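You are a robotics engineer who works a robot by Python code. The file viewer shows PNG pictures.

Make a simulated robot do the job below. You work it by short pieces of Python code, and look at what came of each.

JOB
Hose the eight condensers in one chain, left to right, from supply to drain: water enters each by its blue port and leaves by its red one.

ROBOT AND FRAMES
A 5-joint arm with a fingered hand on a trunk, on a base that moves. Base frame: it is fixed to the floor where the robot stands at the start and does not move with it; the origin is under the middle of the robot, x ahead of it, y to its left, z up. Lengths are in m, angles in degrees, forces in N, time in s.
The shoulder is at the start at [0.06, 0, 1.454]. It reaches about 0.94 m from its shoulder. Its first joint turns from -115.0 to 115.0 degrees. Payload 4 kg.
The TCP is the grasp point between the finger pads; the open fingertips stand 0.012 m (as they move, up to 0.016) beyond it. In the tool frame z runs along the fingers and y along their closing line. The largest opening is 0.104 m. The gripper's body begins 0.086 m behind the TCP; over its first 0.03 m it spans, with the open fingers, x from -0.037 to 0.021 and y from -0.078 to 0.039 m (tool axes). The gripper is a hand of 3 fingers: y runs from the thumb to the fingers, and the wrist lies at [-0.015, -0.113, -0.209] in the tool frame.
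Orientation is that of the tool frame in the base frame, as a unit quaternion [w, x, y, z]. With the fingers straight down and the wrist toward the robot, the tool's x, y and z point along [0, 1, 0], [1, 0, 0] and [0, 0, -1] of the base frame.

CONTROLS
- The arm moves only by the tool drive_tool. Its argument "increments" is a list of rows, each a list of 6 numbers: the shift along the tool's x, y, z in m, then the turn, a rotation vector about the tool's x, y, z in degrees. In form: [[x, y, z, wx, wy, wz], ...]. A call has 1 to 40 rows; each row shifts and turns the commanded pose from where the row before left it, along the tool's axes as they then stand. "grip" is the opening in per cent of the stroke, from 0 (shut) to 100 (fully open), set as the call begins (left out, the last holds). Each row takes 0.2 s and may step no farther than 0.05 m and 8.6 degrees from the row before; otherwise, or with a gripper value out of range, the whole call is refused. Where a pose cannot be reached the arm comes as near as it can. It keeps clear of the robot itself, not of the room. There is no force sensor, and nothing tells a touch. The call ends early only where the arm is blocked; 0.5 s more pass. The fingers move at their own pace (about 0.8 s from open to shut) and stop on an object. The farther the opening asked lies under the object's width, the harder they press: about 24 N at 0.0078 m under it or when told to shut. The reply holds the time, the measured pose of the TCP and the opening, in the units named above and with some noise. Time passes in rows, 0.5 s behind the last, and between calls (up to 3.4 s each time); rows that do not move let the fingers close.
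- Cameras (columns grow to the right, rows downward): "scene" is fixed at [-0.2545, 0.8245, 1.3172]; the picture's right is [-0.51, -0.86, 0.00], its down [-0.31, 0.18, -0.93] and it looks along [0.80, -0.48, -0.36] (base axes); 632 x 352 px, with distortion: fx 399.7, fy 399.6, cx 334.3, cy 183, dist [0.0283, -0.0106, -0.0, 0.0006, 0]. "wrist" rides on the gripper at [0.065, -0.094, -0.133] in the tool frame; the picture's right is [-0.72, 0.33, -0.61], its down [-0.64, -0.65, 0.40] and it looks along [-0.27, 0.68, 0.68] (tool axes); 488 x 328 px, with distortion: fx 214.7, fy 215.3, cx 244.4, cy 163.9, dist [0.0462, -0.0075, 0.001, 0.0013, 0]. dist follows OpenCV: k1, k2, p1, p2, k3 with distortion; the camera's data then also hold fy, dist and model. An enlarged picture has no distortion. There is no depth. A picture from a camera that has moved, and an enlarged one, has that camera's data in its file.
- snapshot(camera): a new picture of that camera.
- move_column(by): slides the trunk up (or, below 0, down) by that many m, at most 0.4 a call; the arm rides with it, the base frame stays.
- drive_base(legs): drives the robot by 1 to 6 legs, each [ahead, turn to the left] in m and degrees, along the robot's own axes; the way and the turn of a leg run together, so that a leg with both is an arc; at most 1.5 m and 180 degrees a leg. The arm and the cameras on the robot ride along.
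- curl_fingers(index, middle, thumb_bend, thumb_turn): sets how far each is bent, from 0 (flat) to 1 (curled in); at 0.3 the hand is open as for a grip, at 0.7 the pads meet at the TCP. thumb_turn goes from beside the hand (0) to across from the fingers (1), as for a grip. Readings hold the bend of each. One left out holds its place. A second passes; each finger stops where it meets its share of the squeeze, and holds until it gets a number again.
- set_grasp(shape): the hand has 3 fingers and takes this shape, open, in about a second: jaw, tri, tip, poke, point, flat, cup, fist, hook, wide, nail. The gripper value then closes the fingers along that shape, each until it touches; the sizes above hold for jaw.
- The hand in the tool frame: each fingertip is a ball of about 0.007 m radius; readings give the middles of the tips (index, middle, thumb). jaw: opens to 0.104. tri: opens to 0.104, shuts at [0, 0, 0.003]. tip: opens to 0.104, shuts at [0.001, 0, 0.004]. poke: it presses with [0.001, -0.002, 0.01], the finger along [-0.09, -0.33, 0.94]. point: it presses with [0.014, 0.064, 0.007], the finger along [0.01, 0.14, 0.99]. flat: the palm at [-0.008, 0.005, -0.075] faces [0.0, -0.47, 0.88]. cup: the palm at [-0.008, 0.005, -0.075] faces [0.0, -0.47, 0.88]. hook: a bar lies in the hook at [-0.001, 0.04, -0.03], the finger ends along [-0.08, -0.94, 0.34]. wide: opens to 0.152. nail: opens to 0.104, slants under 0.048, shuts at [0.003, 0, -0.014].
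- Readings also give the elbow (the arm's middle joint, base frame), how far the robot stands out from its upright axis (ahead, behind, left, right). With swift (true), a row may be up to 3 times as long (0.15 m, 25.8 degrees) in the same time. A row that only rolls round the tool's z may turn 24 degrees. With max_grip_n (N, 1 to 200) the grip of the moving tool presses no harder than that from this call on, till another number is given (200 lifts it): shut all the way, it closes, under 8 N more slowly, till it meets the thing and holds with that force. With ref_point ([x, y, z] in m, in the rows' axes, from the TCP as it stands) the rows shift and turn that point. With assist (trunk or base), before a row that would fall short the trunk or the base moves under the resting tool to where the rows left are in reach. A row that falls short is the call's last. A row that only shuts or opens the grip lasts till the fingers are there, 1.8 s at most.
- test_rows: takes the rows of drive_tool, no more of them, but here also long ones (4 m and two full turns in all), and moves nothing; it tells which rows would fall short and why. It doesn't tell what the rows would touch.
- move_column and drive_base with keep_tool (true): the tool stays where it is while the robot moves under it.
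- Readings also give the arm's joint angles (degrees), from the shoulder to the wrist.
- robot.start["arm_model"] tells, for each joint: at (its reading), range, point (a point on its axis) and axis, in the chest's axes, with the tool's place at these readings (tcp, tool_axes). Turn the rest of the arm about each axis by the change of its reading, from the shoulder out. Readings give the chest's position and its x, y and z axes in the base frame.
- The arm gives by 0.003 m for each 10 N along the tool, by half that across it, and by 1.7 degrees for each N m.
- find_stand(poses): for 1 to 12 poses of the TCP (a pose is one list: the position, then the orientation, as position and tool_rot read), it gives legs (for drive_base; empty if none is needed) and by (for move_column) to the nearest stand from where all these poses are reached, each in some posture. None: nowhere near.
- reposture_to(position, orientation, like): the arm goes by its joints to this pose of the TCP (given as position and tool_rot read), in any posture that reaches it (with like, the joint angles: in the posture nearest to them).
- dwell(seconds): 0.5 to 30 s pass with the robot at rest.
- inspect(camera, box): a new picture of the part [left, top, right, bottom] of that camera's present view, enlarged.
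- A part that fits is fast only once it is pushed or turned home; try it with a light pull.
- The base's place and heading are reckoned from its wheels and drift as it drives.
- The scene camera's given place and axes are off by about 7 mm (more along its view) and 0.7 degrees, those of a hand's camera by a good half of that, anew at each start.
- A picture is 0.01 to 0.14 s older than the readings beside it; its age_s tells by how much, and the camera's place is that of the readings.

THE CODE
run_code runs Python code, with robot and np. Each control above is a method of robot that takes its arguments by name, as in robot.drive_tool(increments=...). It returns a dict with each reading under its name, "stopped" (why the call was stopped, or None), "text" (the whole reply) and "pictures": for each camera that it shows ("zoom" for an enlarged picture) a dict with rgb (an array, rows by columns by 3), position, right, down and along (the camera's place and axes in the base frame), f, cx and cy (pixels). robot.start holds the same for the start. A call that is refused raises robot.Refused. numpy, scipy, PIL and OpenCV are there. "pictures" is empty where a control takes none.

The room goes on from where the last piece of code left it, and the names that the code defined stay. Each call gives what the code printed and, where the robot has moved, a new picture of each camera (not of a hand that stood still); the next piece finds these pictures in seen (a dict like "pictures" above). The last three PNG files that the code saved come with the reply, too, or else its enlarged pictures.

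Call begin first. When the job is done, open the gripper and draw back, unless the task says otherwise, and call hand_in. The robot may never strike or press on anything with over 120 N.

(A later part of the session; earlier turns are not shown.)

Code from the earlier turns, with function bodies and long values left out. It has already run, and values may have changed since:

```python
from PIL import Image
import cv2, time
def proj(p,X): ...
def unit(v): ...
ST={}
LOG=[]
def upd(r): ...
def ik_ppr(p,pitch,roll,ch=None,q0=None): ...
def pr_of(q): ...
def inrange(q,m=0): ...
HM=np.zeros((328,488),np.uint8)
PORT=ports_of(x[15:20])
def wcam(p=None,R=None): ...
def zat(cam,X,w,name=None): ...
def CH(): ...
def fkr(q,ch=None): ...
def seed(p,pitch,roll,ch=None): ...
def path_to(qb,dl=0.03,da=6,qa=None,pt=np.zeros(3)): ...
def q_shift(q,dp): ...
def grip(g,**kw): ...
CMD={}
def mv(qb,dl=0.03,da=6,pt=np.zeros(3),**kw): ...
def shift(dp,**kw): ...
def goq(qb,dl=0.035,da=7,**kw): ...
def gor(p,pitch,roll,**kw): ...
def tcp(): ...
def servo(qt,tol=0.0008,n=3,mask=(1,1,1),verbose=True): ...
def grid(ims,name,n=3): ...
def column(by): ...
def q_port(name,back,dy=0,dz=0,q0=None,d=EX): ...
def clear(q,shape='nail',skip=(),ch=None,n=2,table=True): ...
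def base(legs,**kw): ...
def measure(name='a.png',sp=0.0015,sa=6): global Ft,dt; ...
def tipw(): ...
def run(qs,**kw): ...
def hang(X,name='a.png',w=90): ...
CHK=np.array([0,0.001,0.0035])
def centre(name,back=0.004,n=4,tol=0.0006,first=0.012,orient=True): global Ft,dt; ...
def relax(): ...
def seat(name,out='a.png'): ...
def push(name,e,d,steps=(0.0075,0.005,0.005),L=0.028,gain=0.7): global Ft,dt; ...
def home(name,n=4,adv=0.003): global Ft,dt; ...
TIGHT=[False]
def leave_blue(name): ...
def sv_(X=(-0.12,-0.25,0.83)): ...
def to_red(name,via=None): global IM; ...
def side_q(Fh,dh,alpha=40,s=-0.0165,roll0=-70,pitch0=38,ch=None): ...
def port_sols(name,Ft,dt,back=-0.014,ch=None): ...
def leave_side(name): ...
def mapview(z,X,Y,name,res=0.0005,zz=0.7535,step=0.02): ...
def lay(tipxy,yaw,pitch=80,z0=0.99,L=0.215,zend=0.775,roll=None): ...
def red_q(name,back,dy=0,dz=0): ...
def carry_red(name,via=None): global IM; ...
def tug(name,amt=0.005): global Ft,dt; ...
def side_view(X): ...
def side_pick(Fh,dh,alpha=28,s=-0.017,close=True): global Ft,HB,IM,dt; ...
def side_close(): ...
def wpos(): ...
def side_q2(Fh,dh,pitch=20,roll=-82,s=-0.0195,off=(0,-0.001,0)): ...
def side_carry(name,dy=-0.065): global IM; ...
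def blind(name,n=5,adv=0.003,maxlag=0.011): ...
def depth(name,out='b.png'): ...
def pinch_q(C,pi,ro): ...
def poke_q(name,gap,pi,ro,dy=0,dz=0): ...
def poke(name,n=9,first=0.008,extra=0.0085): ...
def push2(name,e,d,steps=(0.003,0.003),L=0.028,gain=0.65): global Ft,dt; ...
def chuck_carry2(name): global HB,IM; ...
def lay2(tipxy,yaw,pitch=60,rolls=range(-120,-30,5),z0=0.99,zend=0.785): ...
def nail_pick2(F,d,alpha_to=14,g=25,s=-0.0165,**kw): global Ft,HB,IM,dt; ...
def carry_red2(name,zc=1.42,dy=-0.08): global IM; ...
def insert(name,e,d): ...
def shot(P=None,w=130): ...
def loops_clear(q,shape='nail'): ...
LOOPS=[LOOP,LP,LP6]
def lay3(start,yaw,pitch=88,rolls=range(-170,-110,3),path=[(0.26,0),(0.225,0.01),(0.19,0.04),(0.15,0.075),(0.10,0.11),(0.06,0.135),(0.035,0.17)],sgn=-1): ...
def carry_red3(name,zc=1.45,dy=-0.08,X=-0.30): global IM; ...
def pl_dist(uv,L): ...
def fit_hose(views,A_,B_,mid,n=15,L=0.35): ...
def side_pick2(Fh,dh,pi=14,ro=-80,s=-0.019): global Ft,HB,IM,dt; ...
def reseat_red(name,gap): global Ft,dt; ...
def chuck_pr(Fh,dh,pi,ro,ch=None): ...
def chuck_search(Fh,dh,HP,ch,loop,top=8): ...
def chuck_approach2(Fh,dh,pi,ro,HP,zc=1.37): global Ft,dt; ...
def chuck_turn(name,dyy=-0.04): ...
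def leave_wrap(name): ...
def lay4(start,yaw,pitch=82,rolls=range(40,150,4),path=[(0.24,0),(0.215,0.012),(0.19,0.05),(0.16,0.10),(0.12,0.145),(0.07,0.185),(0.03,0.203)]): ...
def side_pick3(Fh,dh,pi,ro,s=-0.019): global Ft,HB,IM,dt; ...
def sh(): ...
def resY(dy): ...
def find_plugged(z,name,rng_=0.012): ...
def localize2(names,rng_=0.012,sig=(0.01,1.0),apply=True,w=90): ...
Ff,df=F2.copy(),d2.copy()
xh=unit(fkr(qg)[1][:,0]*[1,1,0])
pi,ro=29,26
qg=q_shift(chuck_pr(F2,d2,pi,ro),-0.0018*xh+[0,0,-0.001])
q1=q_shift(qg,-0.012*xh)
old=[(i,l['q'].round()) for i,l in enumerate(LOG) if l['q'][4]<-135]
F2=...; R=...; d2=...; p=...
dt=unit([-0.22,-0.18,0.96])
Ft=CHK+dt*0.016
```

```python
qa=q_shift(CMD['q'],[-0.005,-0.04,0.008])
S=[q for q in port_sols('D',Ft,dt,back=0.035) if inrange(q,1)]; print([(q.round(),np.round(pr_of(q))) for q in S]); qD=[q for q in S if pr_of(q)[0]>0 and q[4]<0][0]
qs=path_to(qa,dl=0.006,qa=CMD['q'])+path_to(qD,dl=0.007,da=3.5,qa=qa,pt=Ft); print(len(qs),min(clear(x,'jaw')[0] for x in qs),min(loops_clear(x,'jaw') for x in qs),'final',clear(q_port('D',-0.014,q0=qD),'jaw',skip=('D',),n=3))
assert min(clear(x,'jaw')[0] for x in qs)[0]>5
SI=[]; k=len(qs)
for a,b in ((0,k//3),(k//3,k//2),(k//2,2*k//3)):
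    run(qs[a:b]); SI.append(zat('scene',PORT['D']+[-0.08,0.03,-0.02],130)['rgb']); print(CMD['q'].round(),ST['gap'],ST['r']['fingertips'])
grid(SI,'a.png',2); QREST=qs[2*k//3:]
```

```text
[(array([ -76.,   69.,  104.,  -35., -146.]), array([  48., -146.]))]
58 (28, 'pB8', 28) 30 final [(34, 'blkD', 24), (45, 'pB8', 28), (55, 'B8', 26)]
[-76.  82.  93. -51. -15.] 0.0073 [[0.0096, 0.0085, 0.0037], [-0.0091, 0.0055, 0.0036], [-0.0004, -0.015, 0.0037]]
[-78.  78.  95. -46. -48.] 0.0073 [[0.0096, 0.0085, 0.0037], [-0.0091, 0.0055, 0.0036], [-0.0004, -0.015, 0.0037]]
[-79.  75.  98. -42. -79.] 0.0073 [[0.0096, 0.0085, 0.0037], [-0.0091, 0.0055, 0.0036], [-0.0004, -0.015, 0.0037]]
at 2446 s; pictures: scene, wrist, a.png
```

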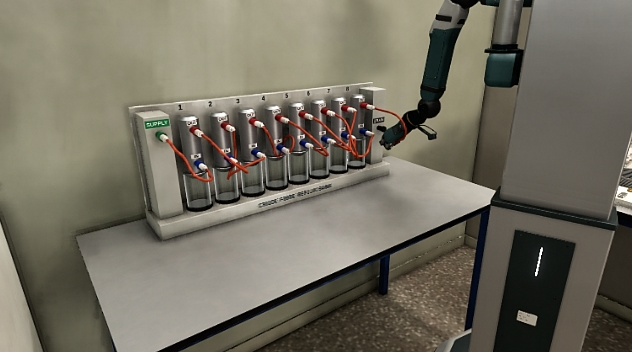

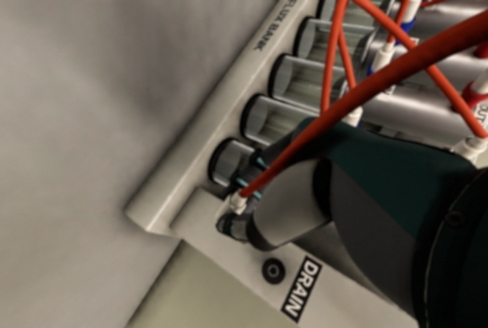

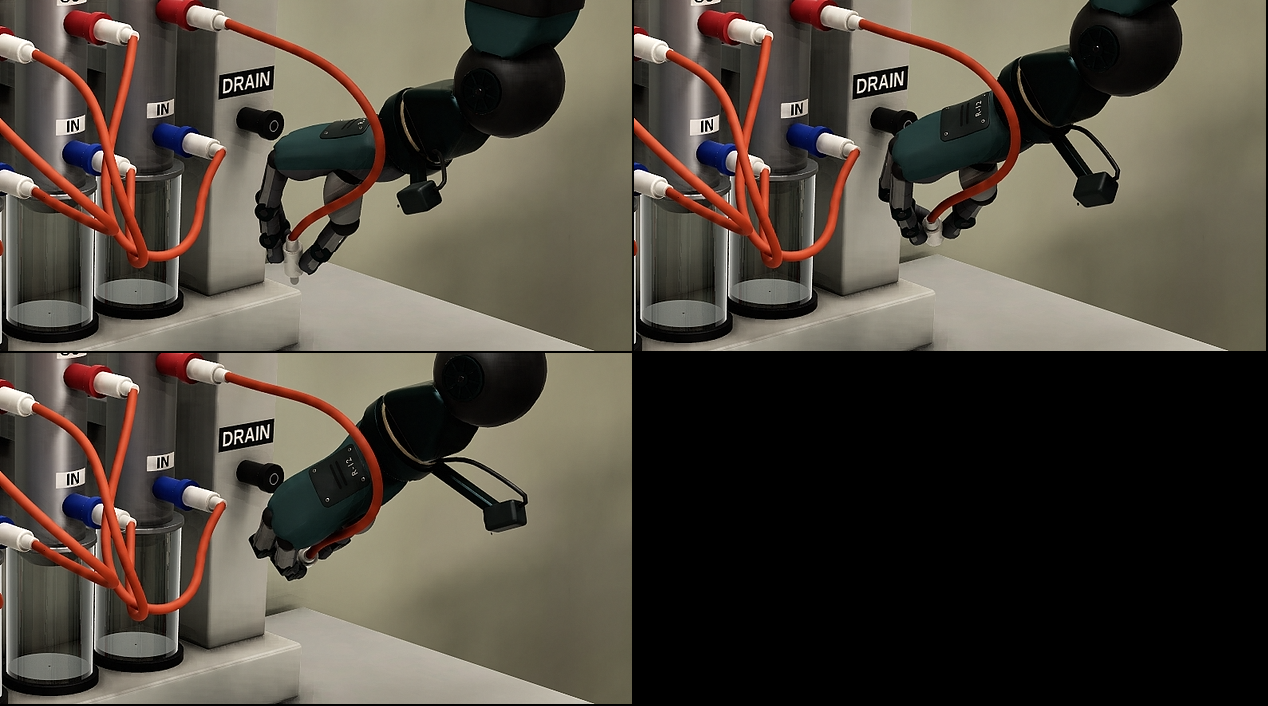

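```python
run(QREST); upd(robot.dwell(seconds=0.5)); measure('b.png'); print('gap',ST['gap'],ST['r']['fingertips'],tipw()); zat('scene',PORT['D']+[-0.08,0.03,0.02],110,'a.png');
```

```text
score 45.0 shift [-0.2 -0.5]
C [ 1.3 -2.2  5.8] tip [-6.4 -6.  31.9] d [-0.282 -0.139  0.949]
gap 0.0073 [[0.0096, 0.0085, 0.0037], [-0.0091, 0.0055, 0.0036], [-0.0004, -0.015, 0.0037]] (array([-0.0329, -0.7387,  0.9475]), array([ 0.9996, -0.0205, -0.0178]))
at 2451 s; pictures: scene, wrist, b.png, a.png
```

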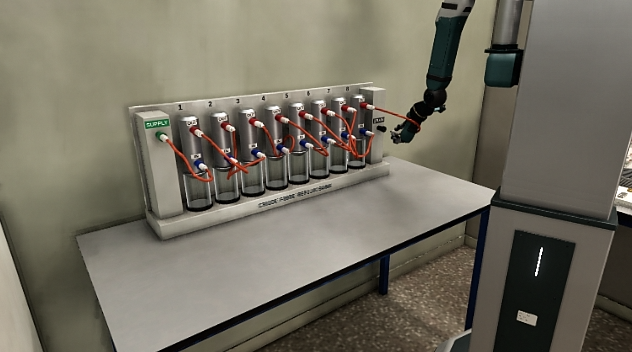

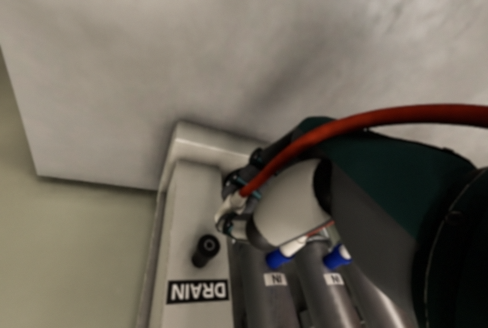

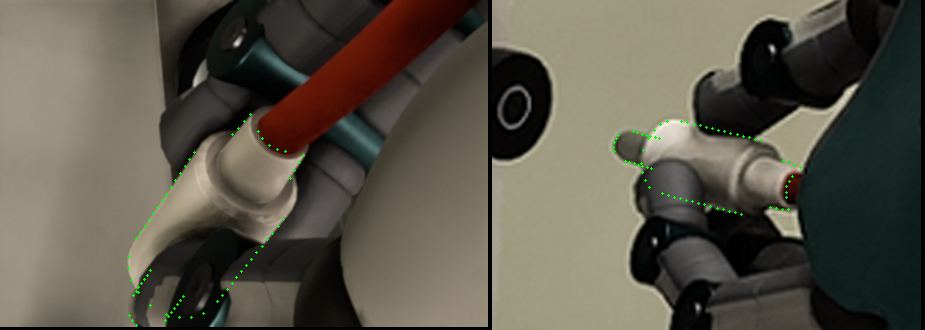

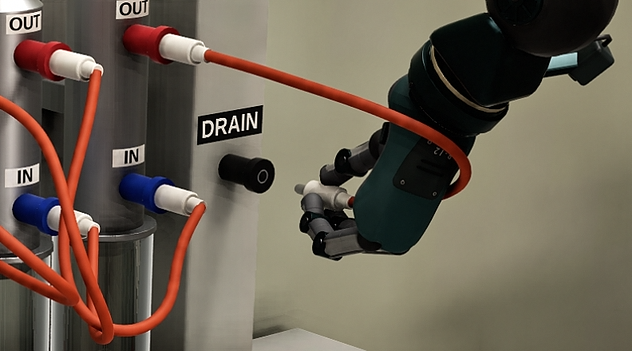

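```python
TIGHT[0]=True; e,d=centre('D',first=0.010,n=5)
```

```text
tip-port [-11.2  -1.   -0.1] yaw -1.2 pitch -1.3 | shift [ 0.1 -1.  -0.5] sc 20/34 | hand tip [-6.7 -4.8 32.5] d [-0.28 -0.13  0.95] gap 0.0073 | X -44.4 lag [ 0.3 -1.3  0.1]
tip-port [-3.4  0.3 -0.5] yaw -1.3 pitch -1.0 | shift [-0.  -1.4 -0.9] sc 16/38 | hand tip [-6.8 -5.2 32.6] d [-0.28 -0.14  0.95] gap 0.0073 | X -36.7 lag [ 0.8 -0.3  0.2]
at 2452 s; pictures: scene, wrist, a.png
```

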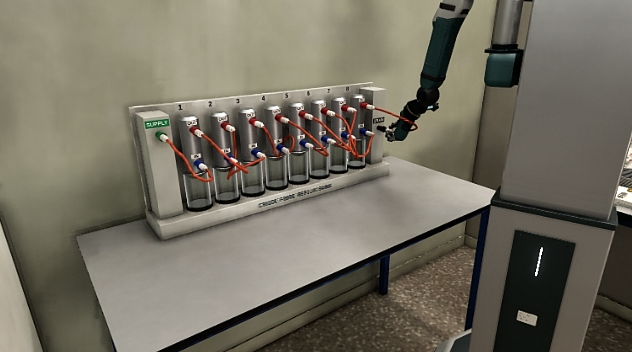

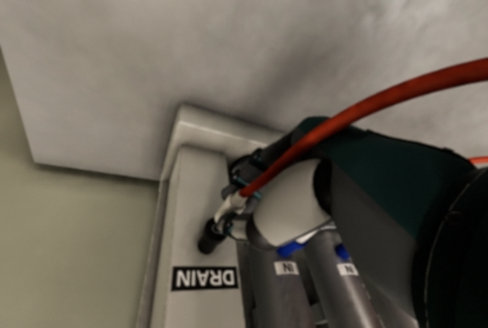

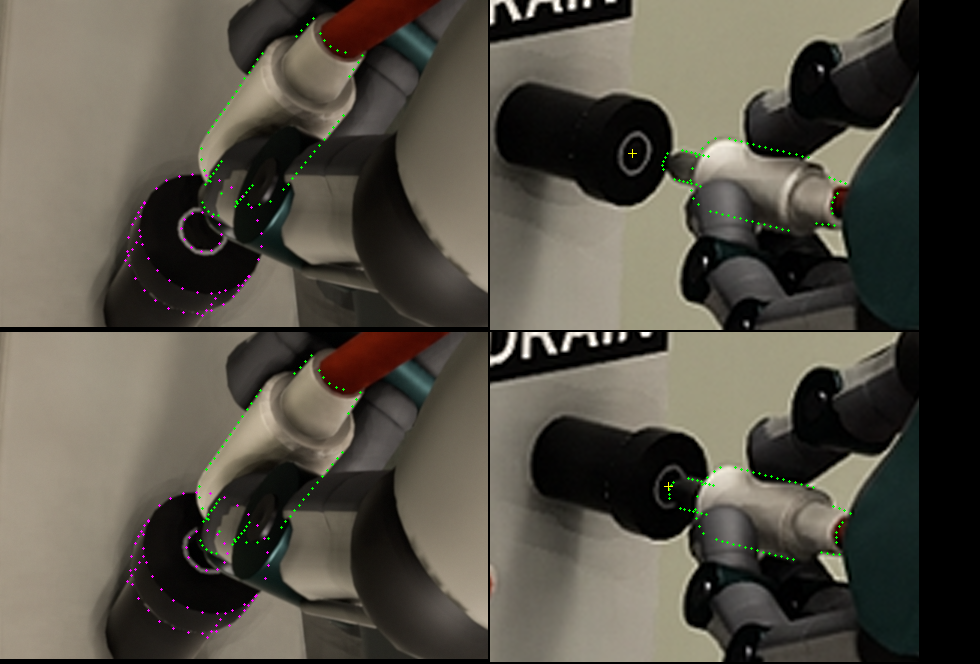

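```python
e,d=push('D',e,d,steps=(0.0075,0.004),gain=0.4); print(push.ok)
```

```text
tip-port [2.3 0.1 0.6] yaw -1.1 pitch -1.5 | shift [ 0.2 -1.3 -0.5] sc 14/42 | hand tip [-6.8 -5.1 32.8] d [-0.28 -0.13  0.95] gap 0.0074 | X -31.1 lag [-0.8 -0.5  0.1]
tip-port [ 4.3  0.8 -0.9] yaw -0.7 pitch -2.0 | shift [ 0.3 -1.6 -0.5] sc 15/40 | hand tip [-6.1 -4.4 32.1] d [-0.28 -0.12  0.95] gap 0.0061 | X -28.2 lag [-0.9  0.9 -0.4]
True
at 2454 s; pictures: scene, wrist, a.png
```

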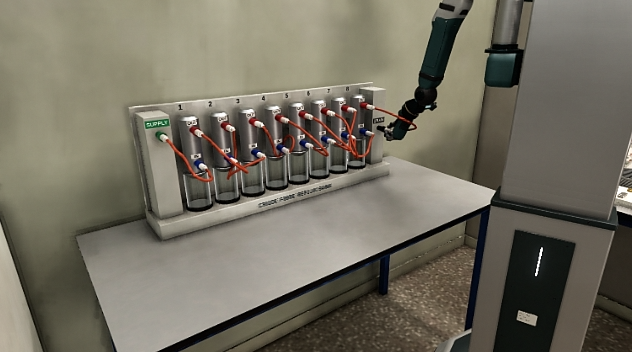

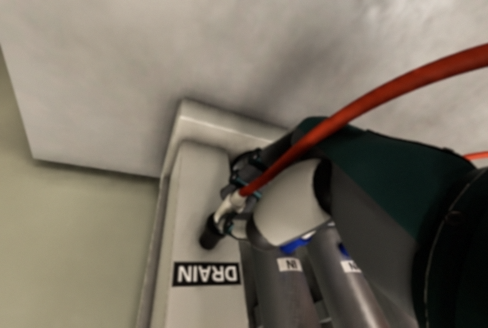

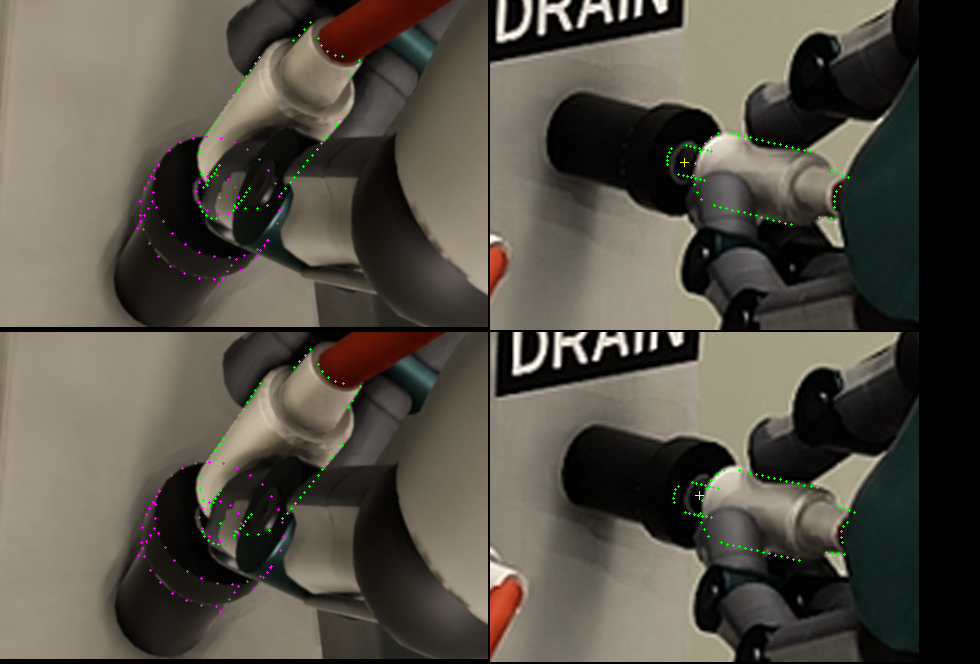

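```python
e,d=push2('D',e,d,steps=(0.0035,),gain=0.3)
if push.ok: e,d=home('D',n=6)
print(ST['r']['fingertips'])
```

```text
tip-port [ 7.7  0.2 -0.6] yaw -0.5 pitch -1.0 | shift [ 0.2 -0.9 -0.3] sc 14/40 | hand tip [-7.  -4.6 32.3] d [-0.3  -0.13  0.95] gap 0.0067 | X -25.3 lag [-1.9 -0.4 -0.7]
tip-port [ 8.9  0.  -0.9] yaw -0.2 pitch -0.2 | shift [-0.1 -0.3 -0.4] sc 12/40 | hand tip [-7.  -4.7 31.9] d [-0.31 -0.14  0.94] gap 0.0069 | X -23.8 lag [-2.9 -0.4 -1.7]
tip-port [ 9.1  0.  -0.5] yaw -0.5 pitch 0.4 | shift [ 0.  -0.4 -0.2] sc 12/40 | hand tip [-6.9 -4.7 31.8] d [-0.31 -0.16  0.94] gap 0.007 | X -23.4 lag [-5.2 -0.5 -1.8]
tip-port [13.5 -0.1 -0. ] yaw -0.4 pitch 1.8 | shift [-0.  -0.8 -0.6] sc 11/37 | hand tip [-6.4 -5.5 31.9] d [-0.32 -0.17  0.93] gap 0.0062 | X -19.1 lag [-3.5  0.4 -1.2]
tip-port [14.  -0.2 -0.2] yaw -1.2 pitch 0.8 | shift [-0.3 -0.8 -0.9] sc 11/39 | hand tip [-6.5 -5.3 31.5] d [-0.3  -0.17  0.94] gap 0.007 | X -18.2 lag [-5.8  0.4 -0.7]
[[0.0076, 0.0088, 0.0045], [-0.0088, 0.0062, 0.0038], [0.0007, -0.0137, 0.0028]]
at 2458 s; pictures: scene, wrist, a.png
```

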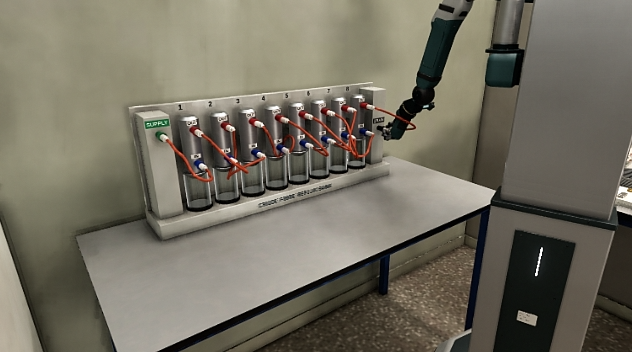

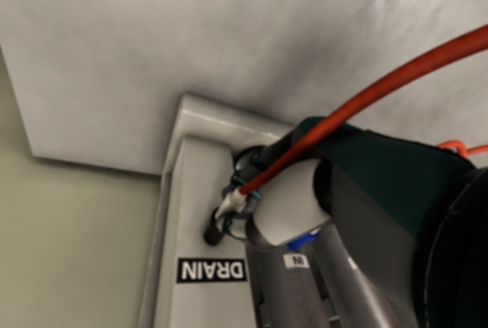

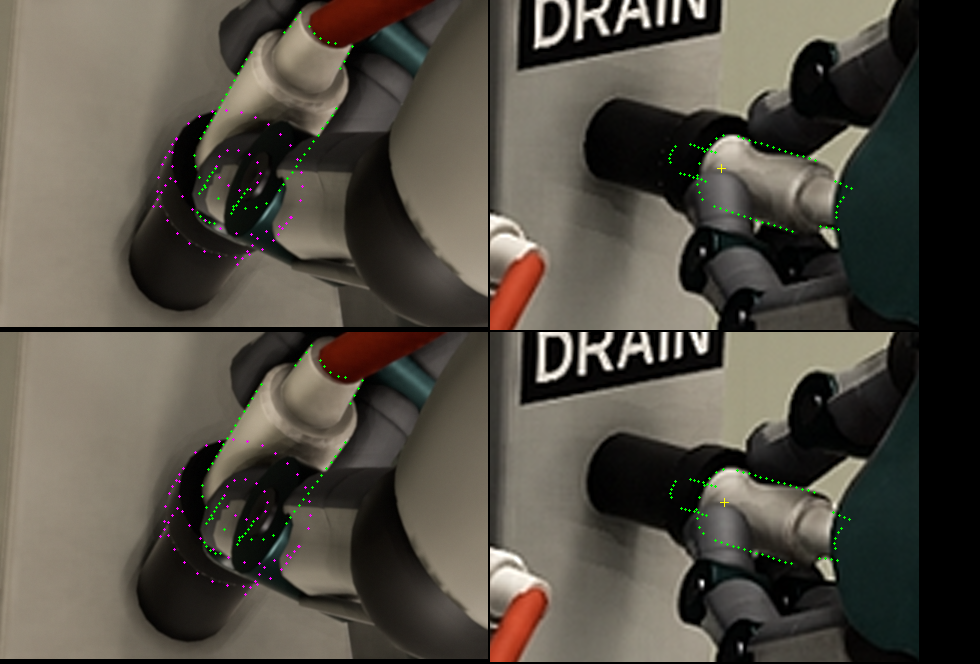

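```python
relax(); p,R=tcp(); q=CMD['q']
for dp in ([-0.008,0,0]-0.027*R[:,0],[-0.008,-0.003,0.035],[-0.006,-0.015,0.035],[-0.006,-0.025,0.03]):
    q=q_shift(q,dp); print(np.round(dp,3),q.round(),inrange(q,1),clear(q,'jaw',skip=('D',),n=3))
leave_wrap('D')
```

```text
[0.    0.024 0.01 ] [ -78.   70.   94.  -26. -146.] True [(24, 'pB8', 28), (31, 'B8', 24), (32, 'blkD', 20)]
[-0.008 -0.003  0.035] [ -78.   64.  100.  -26. -146.] True [(40, 'blkD', 20), (44, 'pB8', 26), (49, 'B8', 24)]
[-0.006 -0.015  0.035] [ -76.   58.  104.  -25. -146.] True [(46, 'blkD', 20), (47, 'pR8', 28), (57, 'R8', 24)]
[-0.006 -0.025  0.03 ] [ -74.   53.  108.  -24. -146.] True [(51, 'blkD', 24), (67, 'pR8', 28), (78, 'R8', 24)]
[(52, 'blkD', 24), (68, 'pR8', 28)]
at 2468 s; pictures: scene, wrist, a.png
```

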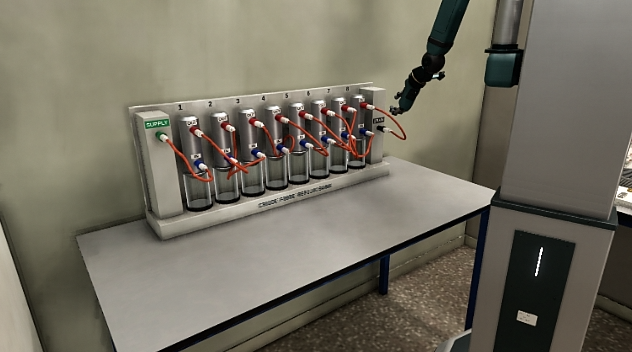

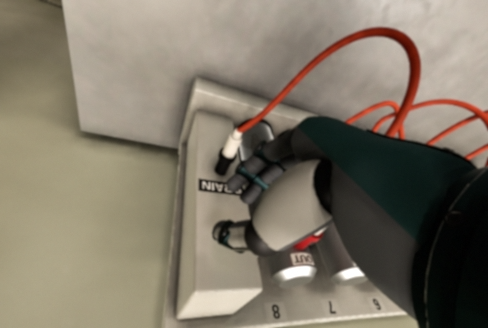

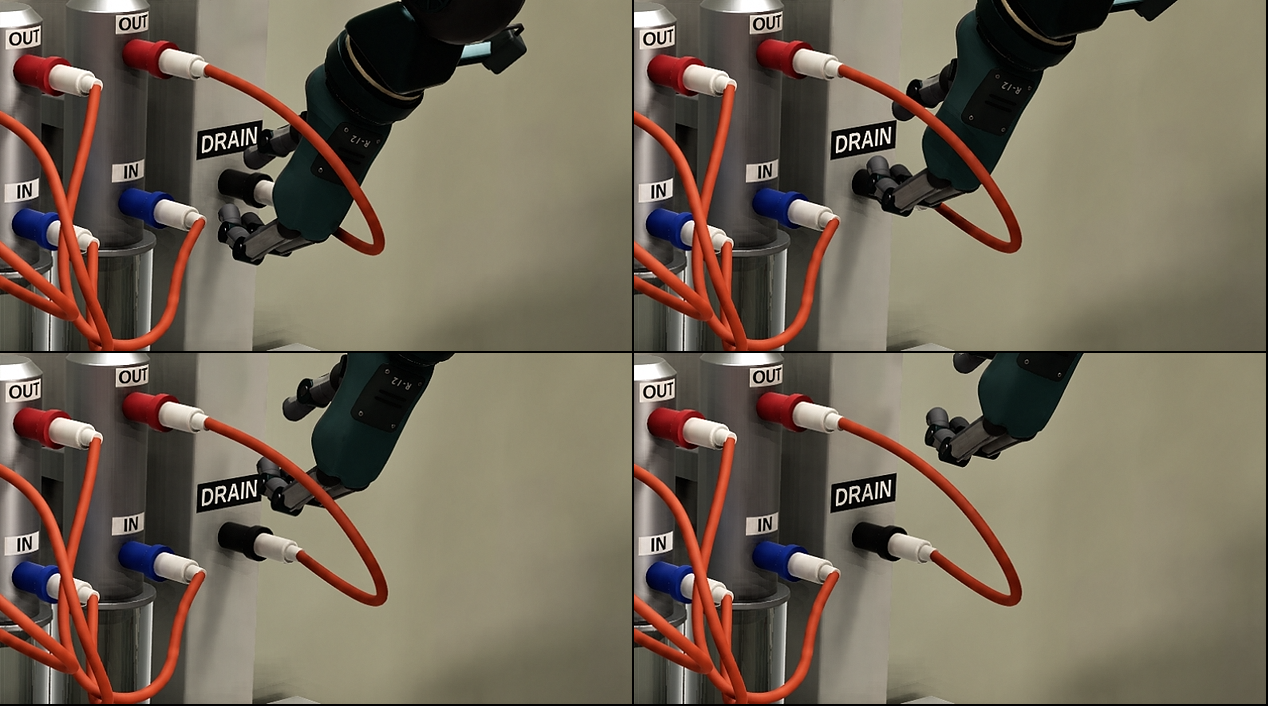

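```python
LOOPS.append(np.array([[-0.04,-0.645,1.049],[-0.10,-0.655,1.03],[-0.16,-0.675,0.985],[-0.175,-0.70,0.94],[-0.12,-0.73,0.93],[-0.04,-0.738,0.949]]))
shift([-0.04,-0.02,0.05],dl=0.012); column(1.45-ST['cp'][2]); print(tcp()[0])
q=seed([-0.13,-0.78,1.16],50,30); qa=CMD['q']; ps=[qa+(q-qa)*t for t in np.linspace(0,1,25)]; print(min(clear(x,'jaw')[0] for x in ps),min(loops_clear(x) for x in ps)); goq(q)
upd(robot.set_grasp(shape='nail')); grip(26)
GAP={}
def check(names,out='a.png'):
    p=wcam(); IM=[]
    for n in names:
        u,v=proj(p,PORT[n]-[0.015,0,0])[0]
        if not(30<u<458 and 25<v<303) or HM[int(v),int(u)]: print(n,'not in view',round(u),round(v)); continue
        GAP.setdefault(n,[]).append(round(seat(n,None)*1000,1)); a=seat.im[0]; b=zat('scene',PORT[n]-[0.015,0,0],30 if PORT[n][1]<-0.3 else 40)['rgb']
        a=a.copy(); cv2.putText(a,n,(8,30),0,1,(255,255,0),2); IM+=[a[:,64:424],cv2.resize(b,(589,328),interpolation=cv2.INTER_AREA)[:,114:474]]
    if IM: grid(IM,out,4)
q=seed([-0.09,-0.77,1.10],55,35); print(clear(q),loops_clear(q)); mv(q,dl=0.015); upd(robot.dwell(seconds=0.5)); check(['D','R8','B8','R7','B7'])
```

```text
[-0.0769 -0.7726  1.1869]
(119, 'blkD', 24) 153
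[(87, 'blkD', 25), (135, 'pR8', 20)] 122
D face gap mm [-0.  -0.   0.2] [ 1.    -0.011  0.007] sc 18 49
R8 face gap mm [ 0.2  0.  -0.4] [1.    0.007 0.013] sc 21 61
B8 face gap mm [ 0.4 -0.1 -0. ] [1.    0.001 0.003] sc 19 56
R7 not in view -44 150
B7 not in view 21 199
at 2481 s; pictures: scene, wrist, a.png
```

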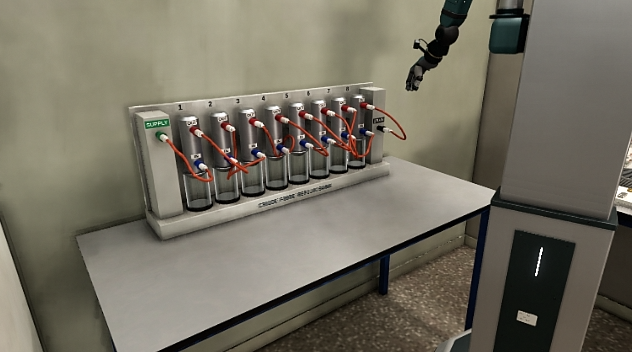

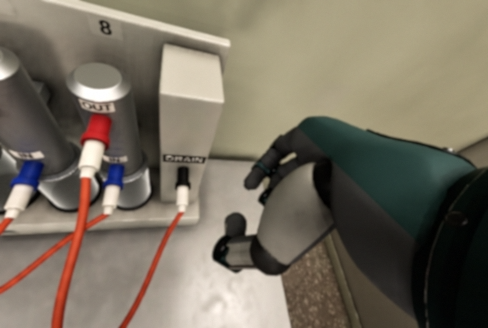

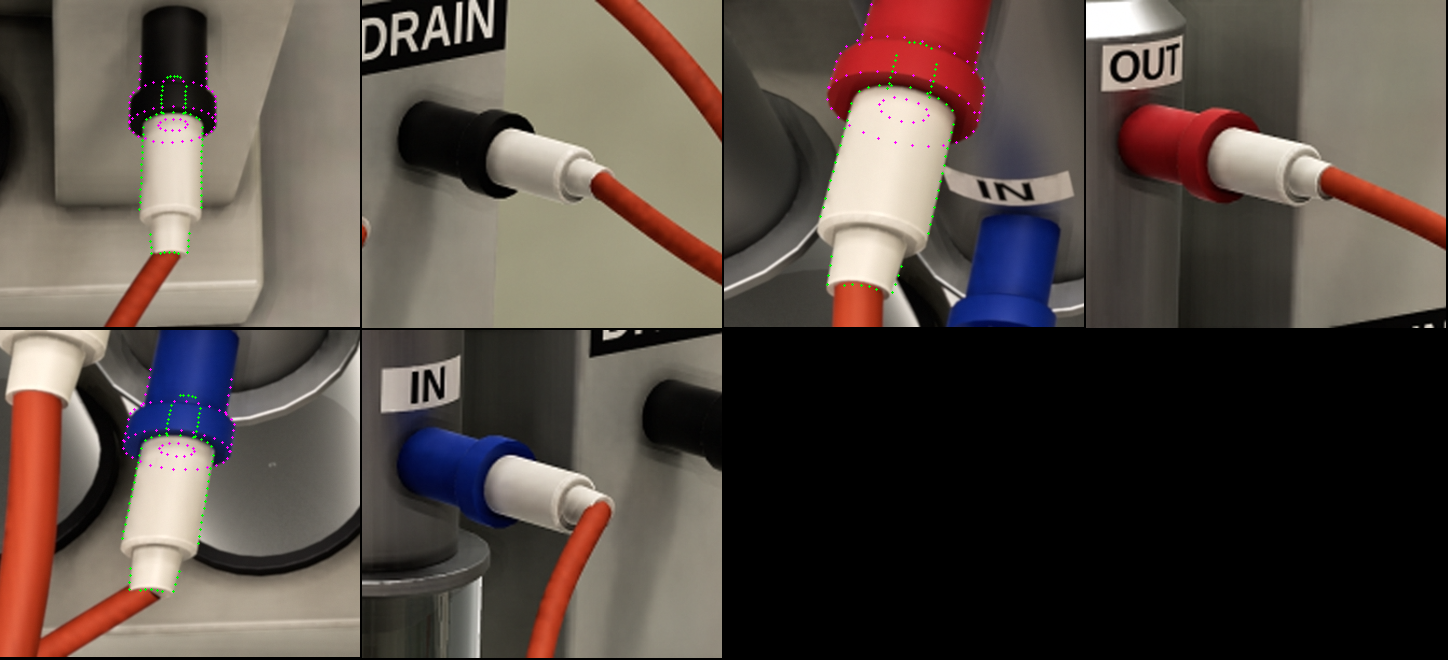

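```python
def viewq(name,z=1.12,X=-0.08,pi=52,ro=35,dy=0.028):
    P=np.array([X,PORT[name][1]-0.1,z])
    for _ in range(3): q=seed(P,pi,ro); c=wcam(*fkr(q))['position']; P[1]+=PORT[name][1]-dy-c[1]
    q,e=ik_ppr(P,pi,ro,CH()); assert e<1e-4 and inrange(q,1),(q,e); return q
def visit(i,out,**kw):
    q=viewq(f'R{i}',**kw); qa=CMD['q']; ps=[qa+(q-qa)*t for t in np.linspace(0,1,12)]; c=min(clear(x)[0] for x in ps); l=min(loops_clear(x) for x in ps); print(i,q.round(),c,l); assert c[0]>30 and l>30
    goq(q,dl=0.025); upd(robot.dwell(seconds=0.5)); check([f'R{i}',f'B{i}'],out); return np.array(Image.open(out))
ims=[visit(i,'w.png') for i in (7,6,5)]; Image.fromarray(np.vstack(ims)).save('a.png')
```

```text
7 [-82.  52. 105. -15.  35.] (69, 'pR8', 24) 74
R7 face gap mm [-0.   0.1  0.1] [ 1.    -0.023  0.007] sc 22 52
B7 face gap mm [-0.  -0.   0.4] [ 1.    -0.013  0.025] sc 18 42
6 [-91.  55.  97. -10.  35.] (72, 'pR7', 24) 76
R6 face gap mm [ 0.  -0.1 -0.2] [0.999 0.004 0.05 ] sc 22 54
B6 face gap mm [0.1 0.  0.3] [1.   0.01 0.02] sc 13 51
5 [-99.  61.  84.  -2.  35.] (72, 'pR6', 24) 76
R5 face gap mm [0.  0.1 0.1] [0.999 0.011 0.036] sc 24 58
B5 face gap mm [ 0.2 -0.2  0.1] [ 1.    -0.007  0.017] sc 13 51
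at 2487 s; pictures: scene, wrist, w.png, a.png
```

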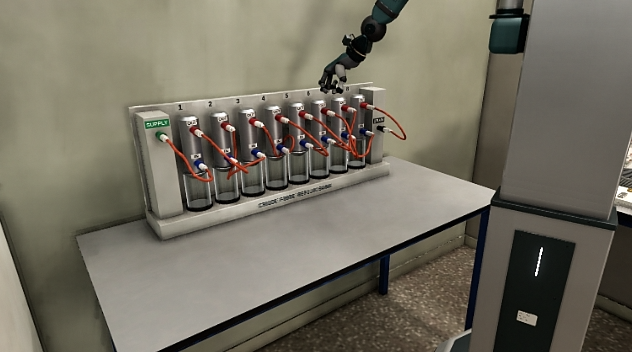

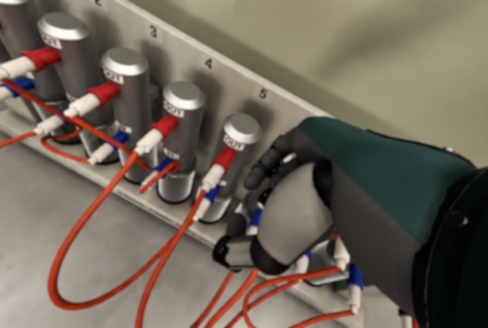

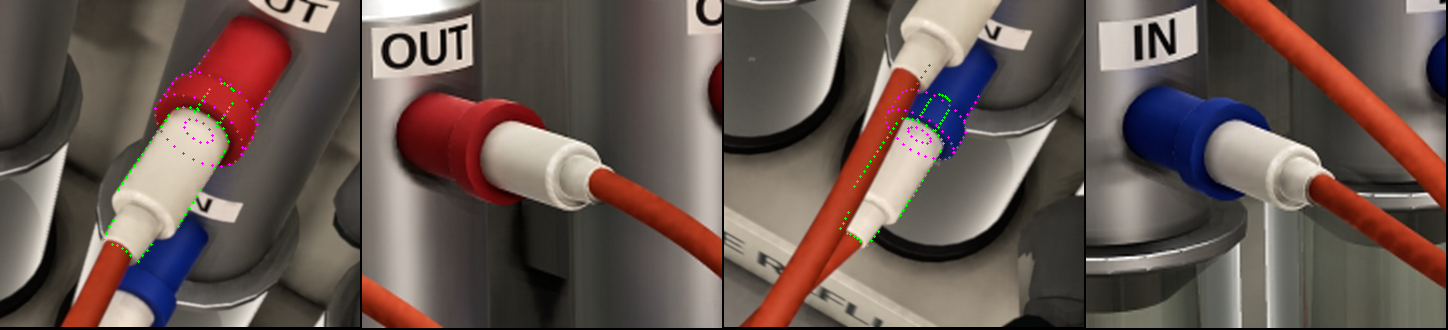

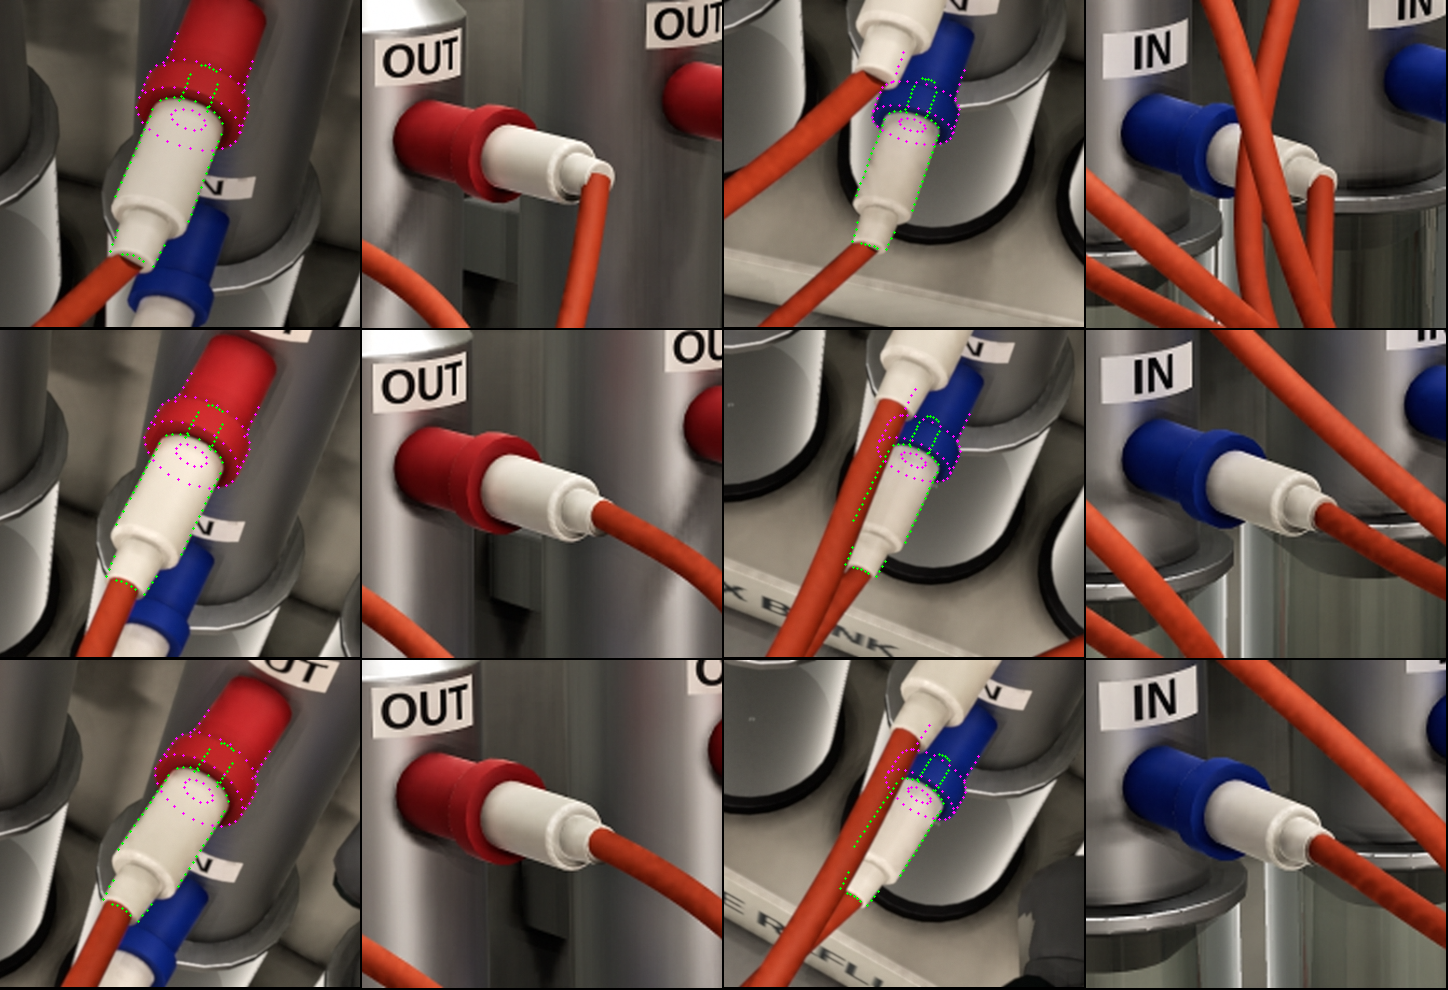

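```python
gor([-0.17,-0.60,1.21],55,30,dl=0.025); q=CMD['q'].copy(); q[0]=-40; print(fkr(q)[0]); goq(q)
base([[-0.5,0],[0,69],[0.17,0]])
q=seed([-0.17,-0.30,1.16],44,35); print(q.round(),inrange(q,1)); goq(q); upd(robot.dwell(seconds=0.5))
NM=['R2','R3','R4','B2','B3','R1','B1']; x=localize2(NM,rng_=0.03,sig=(0.03,2),apply=False,w=130)
```

```text
[-0.1886 -0.9976  1.2101]
base [-0.6936 -0.2388  4.2939]
[ 16.  40. 136. -41.  35.] True
R3 23 [28.6 -5.3] | R4 27 [28.7 -2.4] | B2 19 [27.9 -6.9] | B3 20 [28.5 -4.9] | 
loc ['R3', 'R4'] d [  2.01 -19.24  -0.12  -2.2    0.     0.  ] sd [0.99 1.79 0.9  0.38 0.08 0.08] maxres 0.08000000000000002
at 2504 s; pictures: scene, wrist, a.png
```

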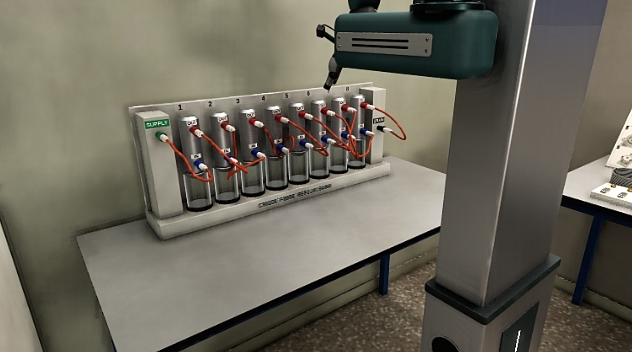

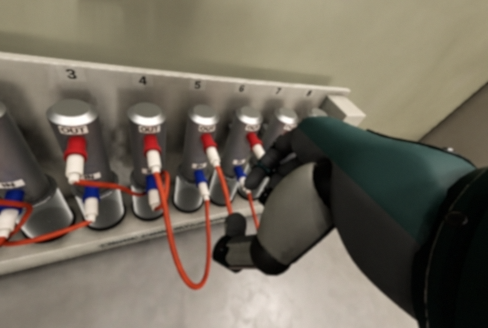

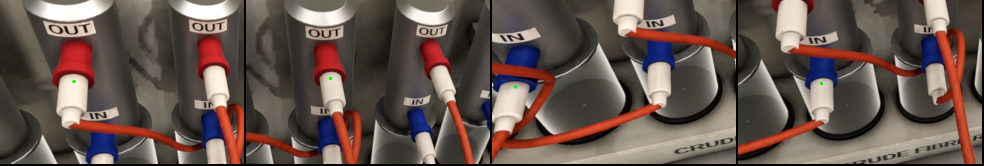

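```python
x=localize2(['R3','R4','R5','B3','B5'],rng_=0.033,sig=(0.03,2),w=110)
x=localize2(['R3','R4','R5','B2','B3','B5','R6'],rng_=0.005,sig=(0.003,0.3),w=80)
ims=[visit(i,'w.png',dy=0.035) for i in (4,3,2,1)]; Image.fromarray(np.vstack(ims)).save('b.png')
q=viewq('S',dy=0.03,z=1.14); print(clear(q),loops_clear(q)); goq(q,dl=0.025); upd(robot.dwell(seconds=0.5)); check(['S','B1'],'c.png')
```

```text
R3 21 [28.5 -5.2] | R4 27 [28.6 -2.6] | R5 29 [28.1  0.4] | B3 21 [28.6 -5.1] | 
loc ['R3', 'R4', 'R5', 'B3'] d [  2.   -19.75  -0.02  -2.06  -0.01   0.01] sd [0.6  0.95 0.53 0.16 0.07 0.08] maxres 0.24
R3 33 [-0.1 -0.2] | R4 36 [-0.1 -0.2] | R5 34 [ 0.  -0.1] | B3 24 [-0.4  0.1] | B5 32 [0.1 0. ] | 
loc ['R3', 'R4', 'R5', 'B3', 'B5'] d [-0.15 -0.1   0.59  0.01  0.03  0.02] sd [0.54 0.71 0.45 0.1  0.07 0.07] maxres 0.7200000000000001
4 [ 20.  50. 110. -18.  35.] (78, 'pR5', 24) 81
R4 face gap mm [-0.   0.  -0.1] [1.    0.008 0.023] sc 23 57
B4 face gap mm [-0.4  0.6  0.2] [0.999 0.015 0.035] sc 10 45
3 [  9.  49. 114. -21.  35.] (74, 'pR5', 24) 77
R3 face gap mm [-0.  -0.1 -0. ] [1.    0.005 0.02 ] sc 23 55
B3 face gap mm [-0.5 -0.2  0.4] [1.    0.022 0.019] sc 10 45
2 [ -1.  49. 113. -20.  35.] (74, 'pR3', 24) 77
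R2 face gap mm [-0.  -0.   0.1] [1.    0.006 0.025] sc 22 56
B2 face gap mm [-0.4  0.2  0.1] [ 1.    -0.001  0.005] sc 11 51
1 [-12.  51. 108. -17.  35.] (73, 'pR2', 24) 98
R1 face gap mm [-0.1  0.   0.2] [0.999 0.019 0.047] sc 23 54
B1 face gap mm [0.4 0.  0.3] [0.999 0.013 0.039] sc 12 52
[(90, 'blkS', 25), (100, 'pR1', 24)] 104
S face gap mm [ 0.1 -0.  -0.1] [0.999 0.006 0.037] sc 22 58
B1 not in view 245 230
at 2515 s; pictures: scene, wrist, w.png, b.png, c.png
```

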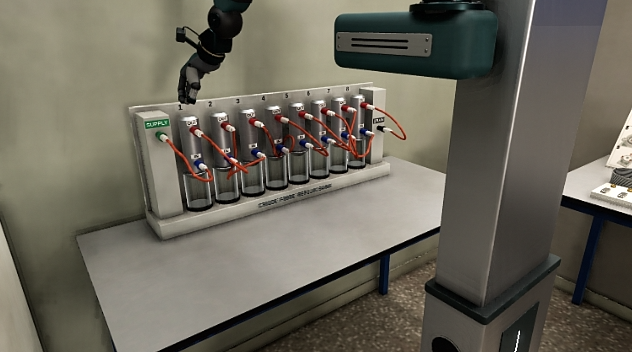

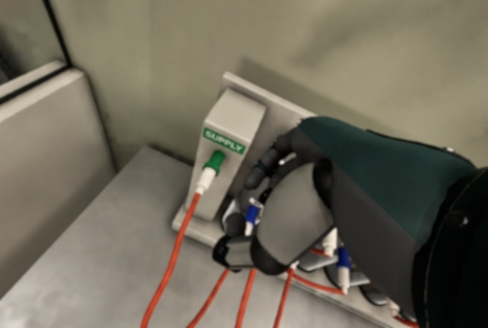

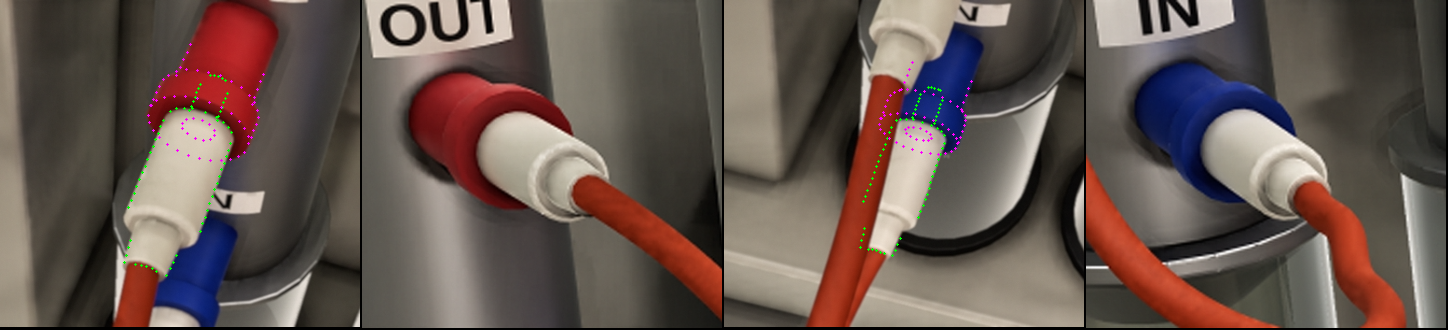

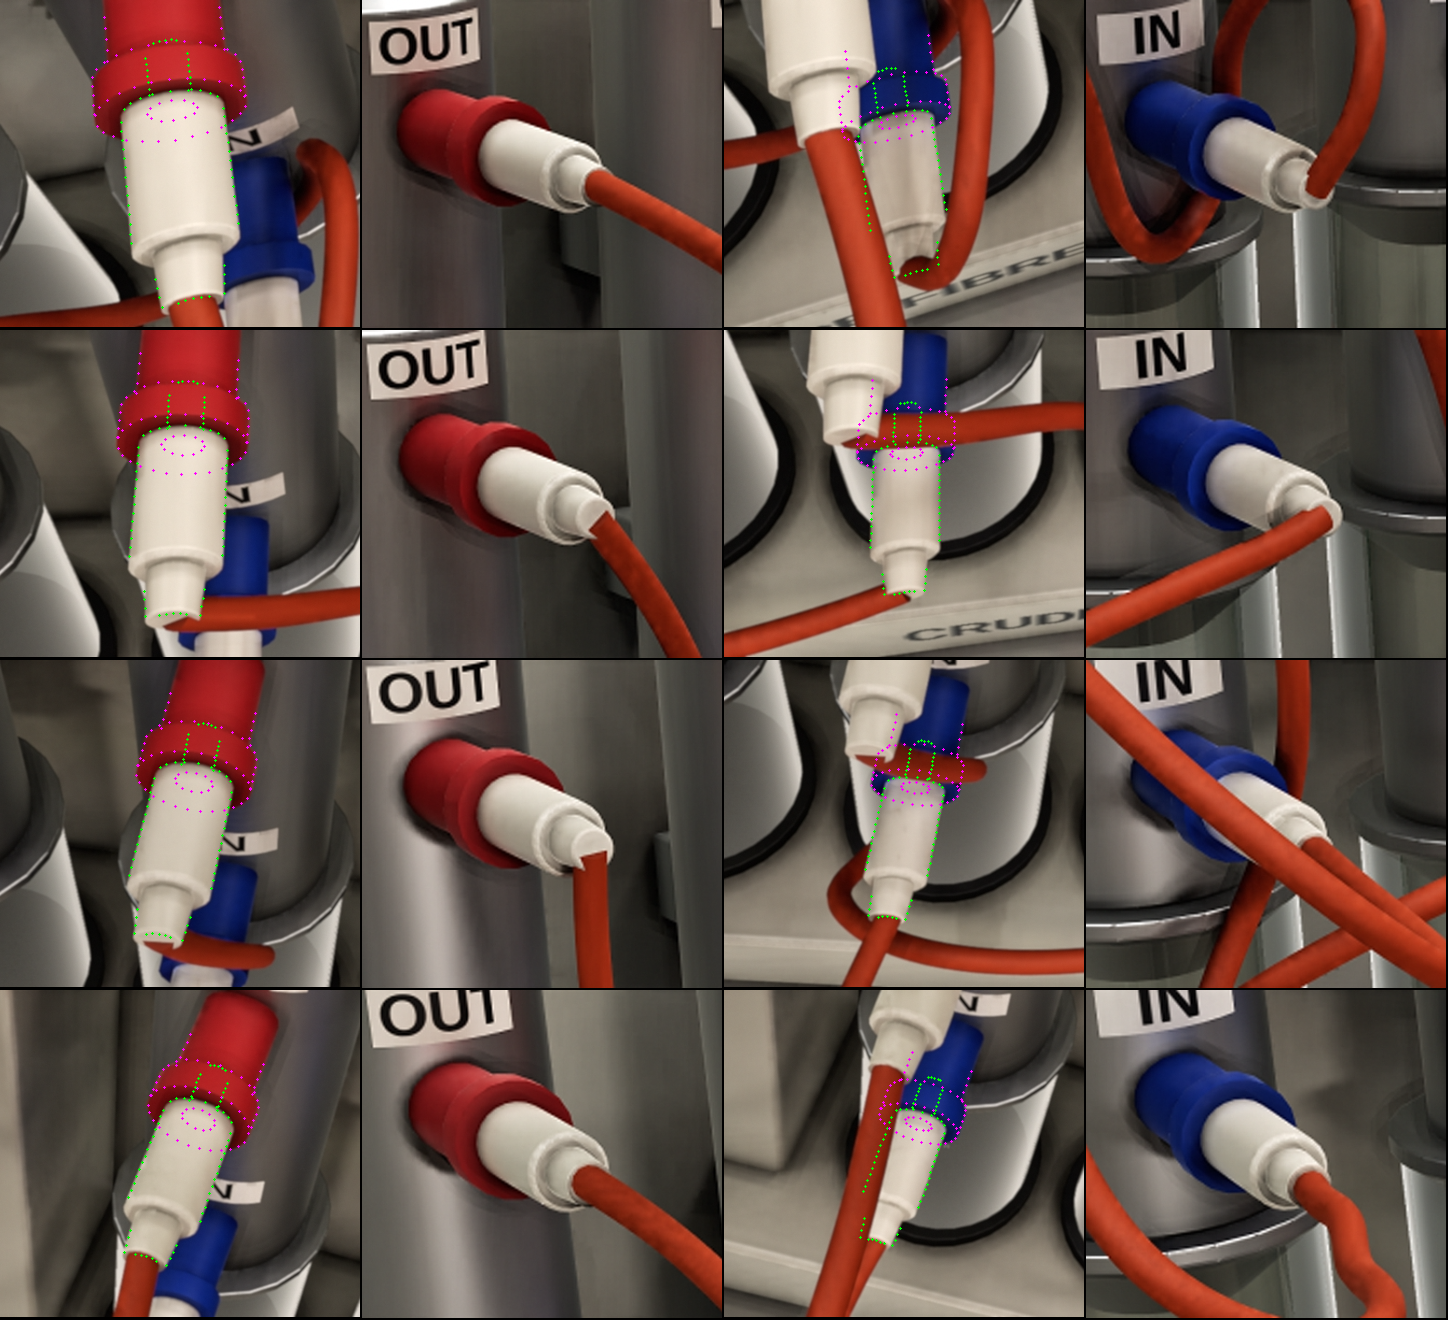

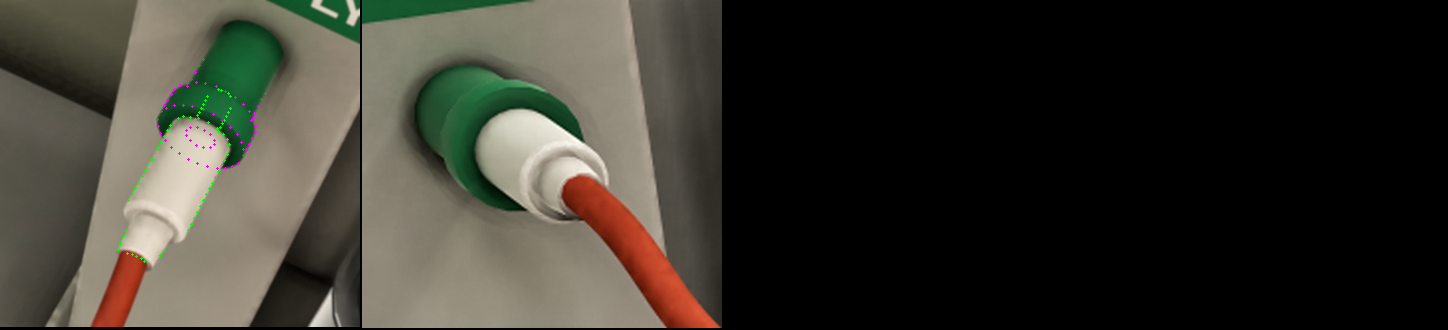

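```python
ims=[]
for i in (2,3,4):
    q=viewq(f'R{i}',dy=0.075,z=1.12,X=-0.07,pi=56,ro=30); qa=CMD['q']; q_up=q_shift(q,[-0.02,0,0.03]); ps=[qa+(q_up-qa)*t for t in np.linspace(0,1,12)]; c=min(clear(x)[0] for x in ps+[q]); print(c,loops_clear(q)); assert c[0]>30
    goq(q_up,dl=0.025); goq(q); upd(robot.dwell(seconds=0.5)); check([f'B{i}'],'w.png'); ims.append(np.array(Image.open('w.png'))[:,:724])
grid(ims,'b.png',2)
SI=[]
for k in range(4): SI.append(zat('scene',[-0.08,0.04,0.96],110)['rgb']); upd(robot.dwell(seconds=0.5+0.13*k))
grid(SI,'a.png',2)
```

```text
(81, 'pR3', 24) 86
B2 face gap mm [-1.5  0.3  0.2] [1.    0.004 0.01 ] sc 12 46
(77, 'pR5', 25) 81
B3 face gap mm [ 0.1 -0.1  0.1] [0.999 0.037 0.002] sc 13 40
(75, 'pR6', 24) 79
B4 face gap mm [-0.2  0.2  0. ] [0.999 0.016 0.035] sc 13 40
at 2528 s; pictures: scene, wrist, w.png, b.png, a.png
```

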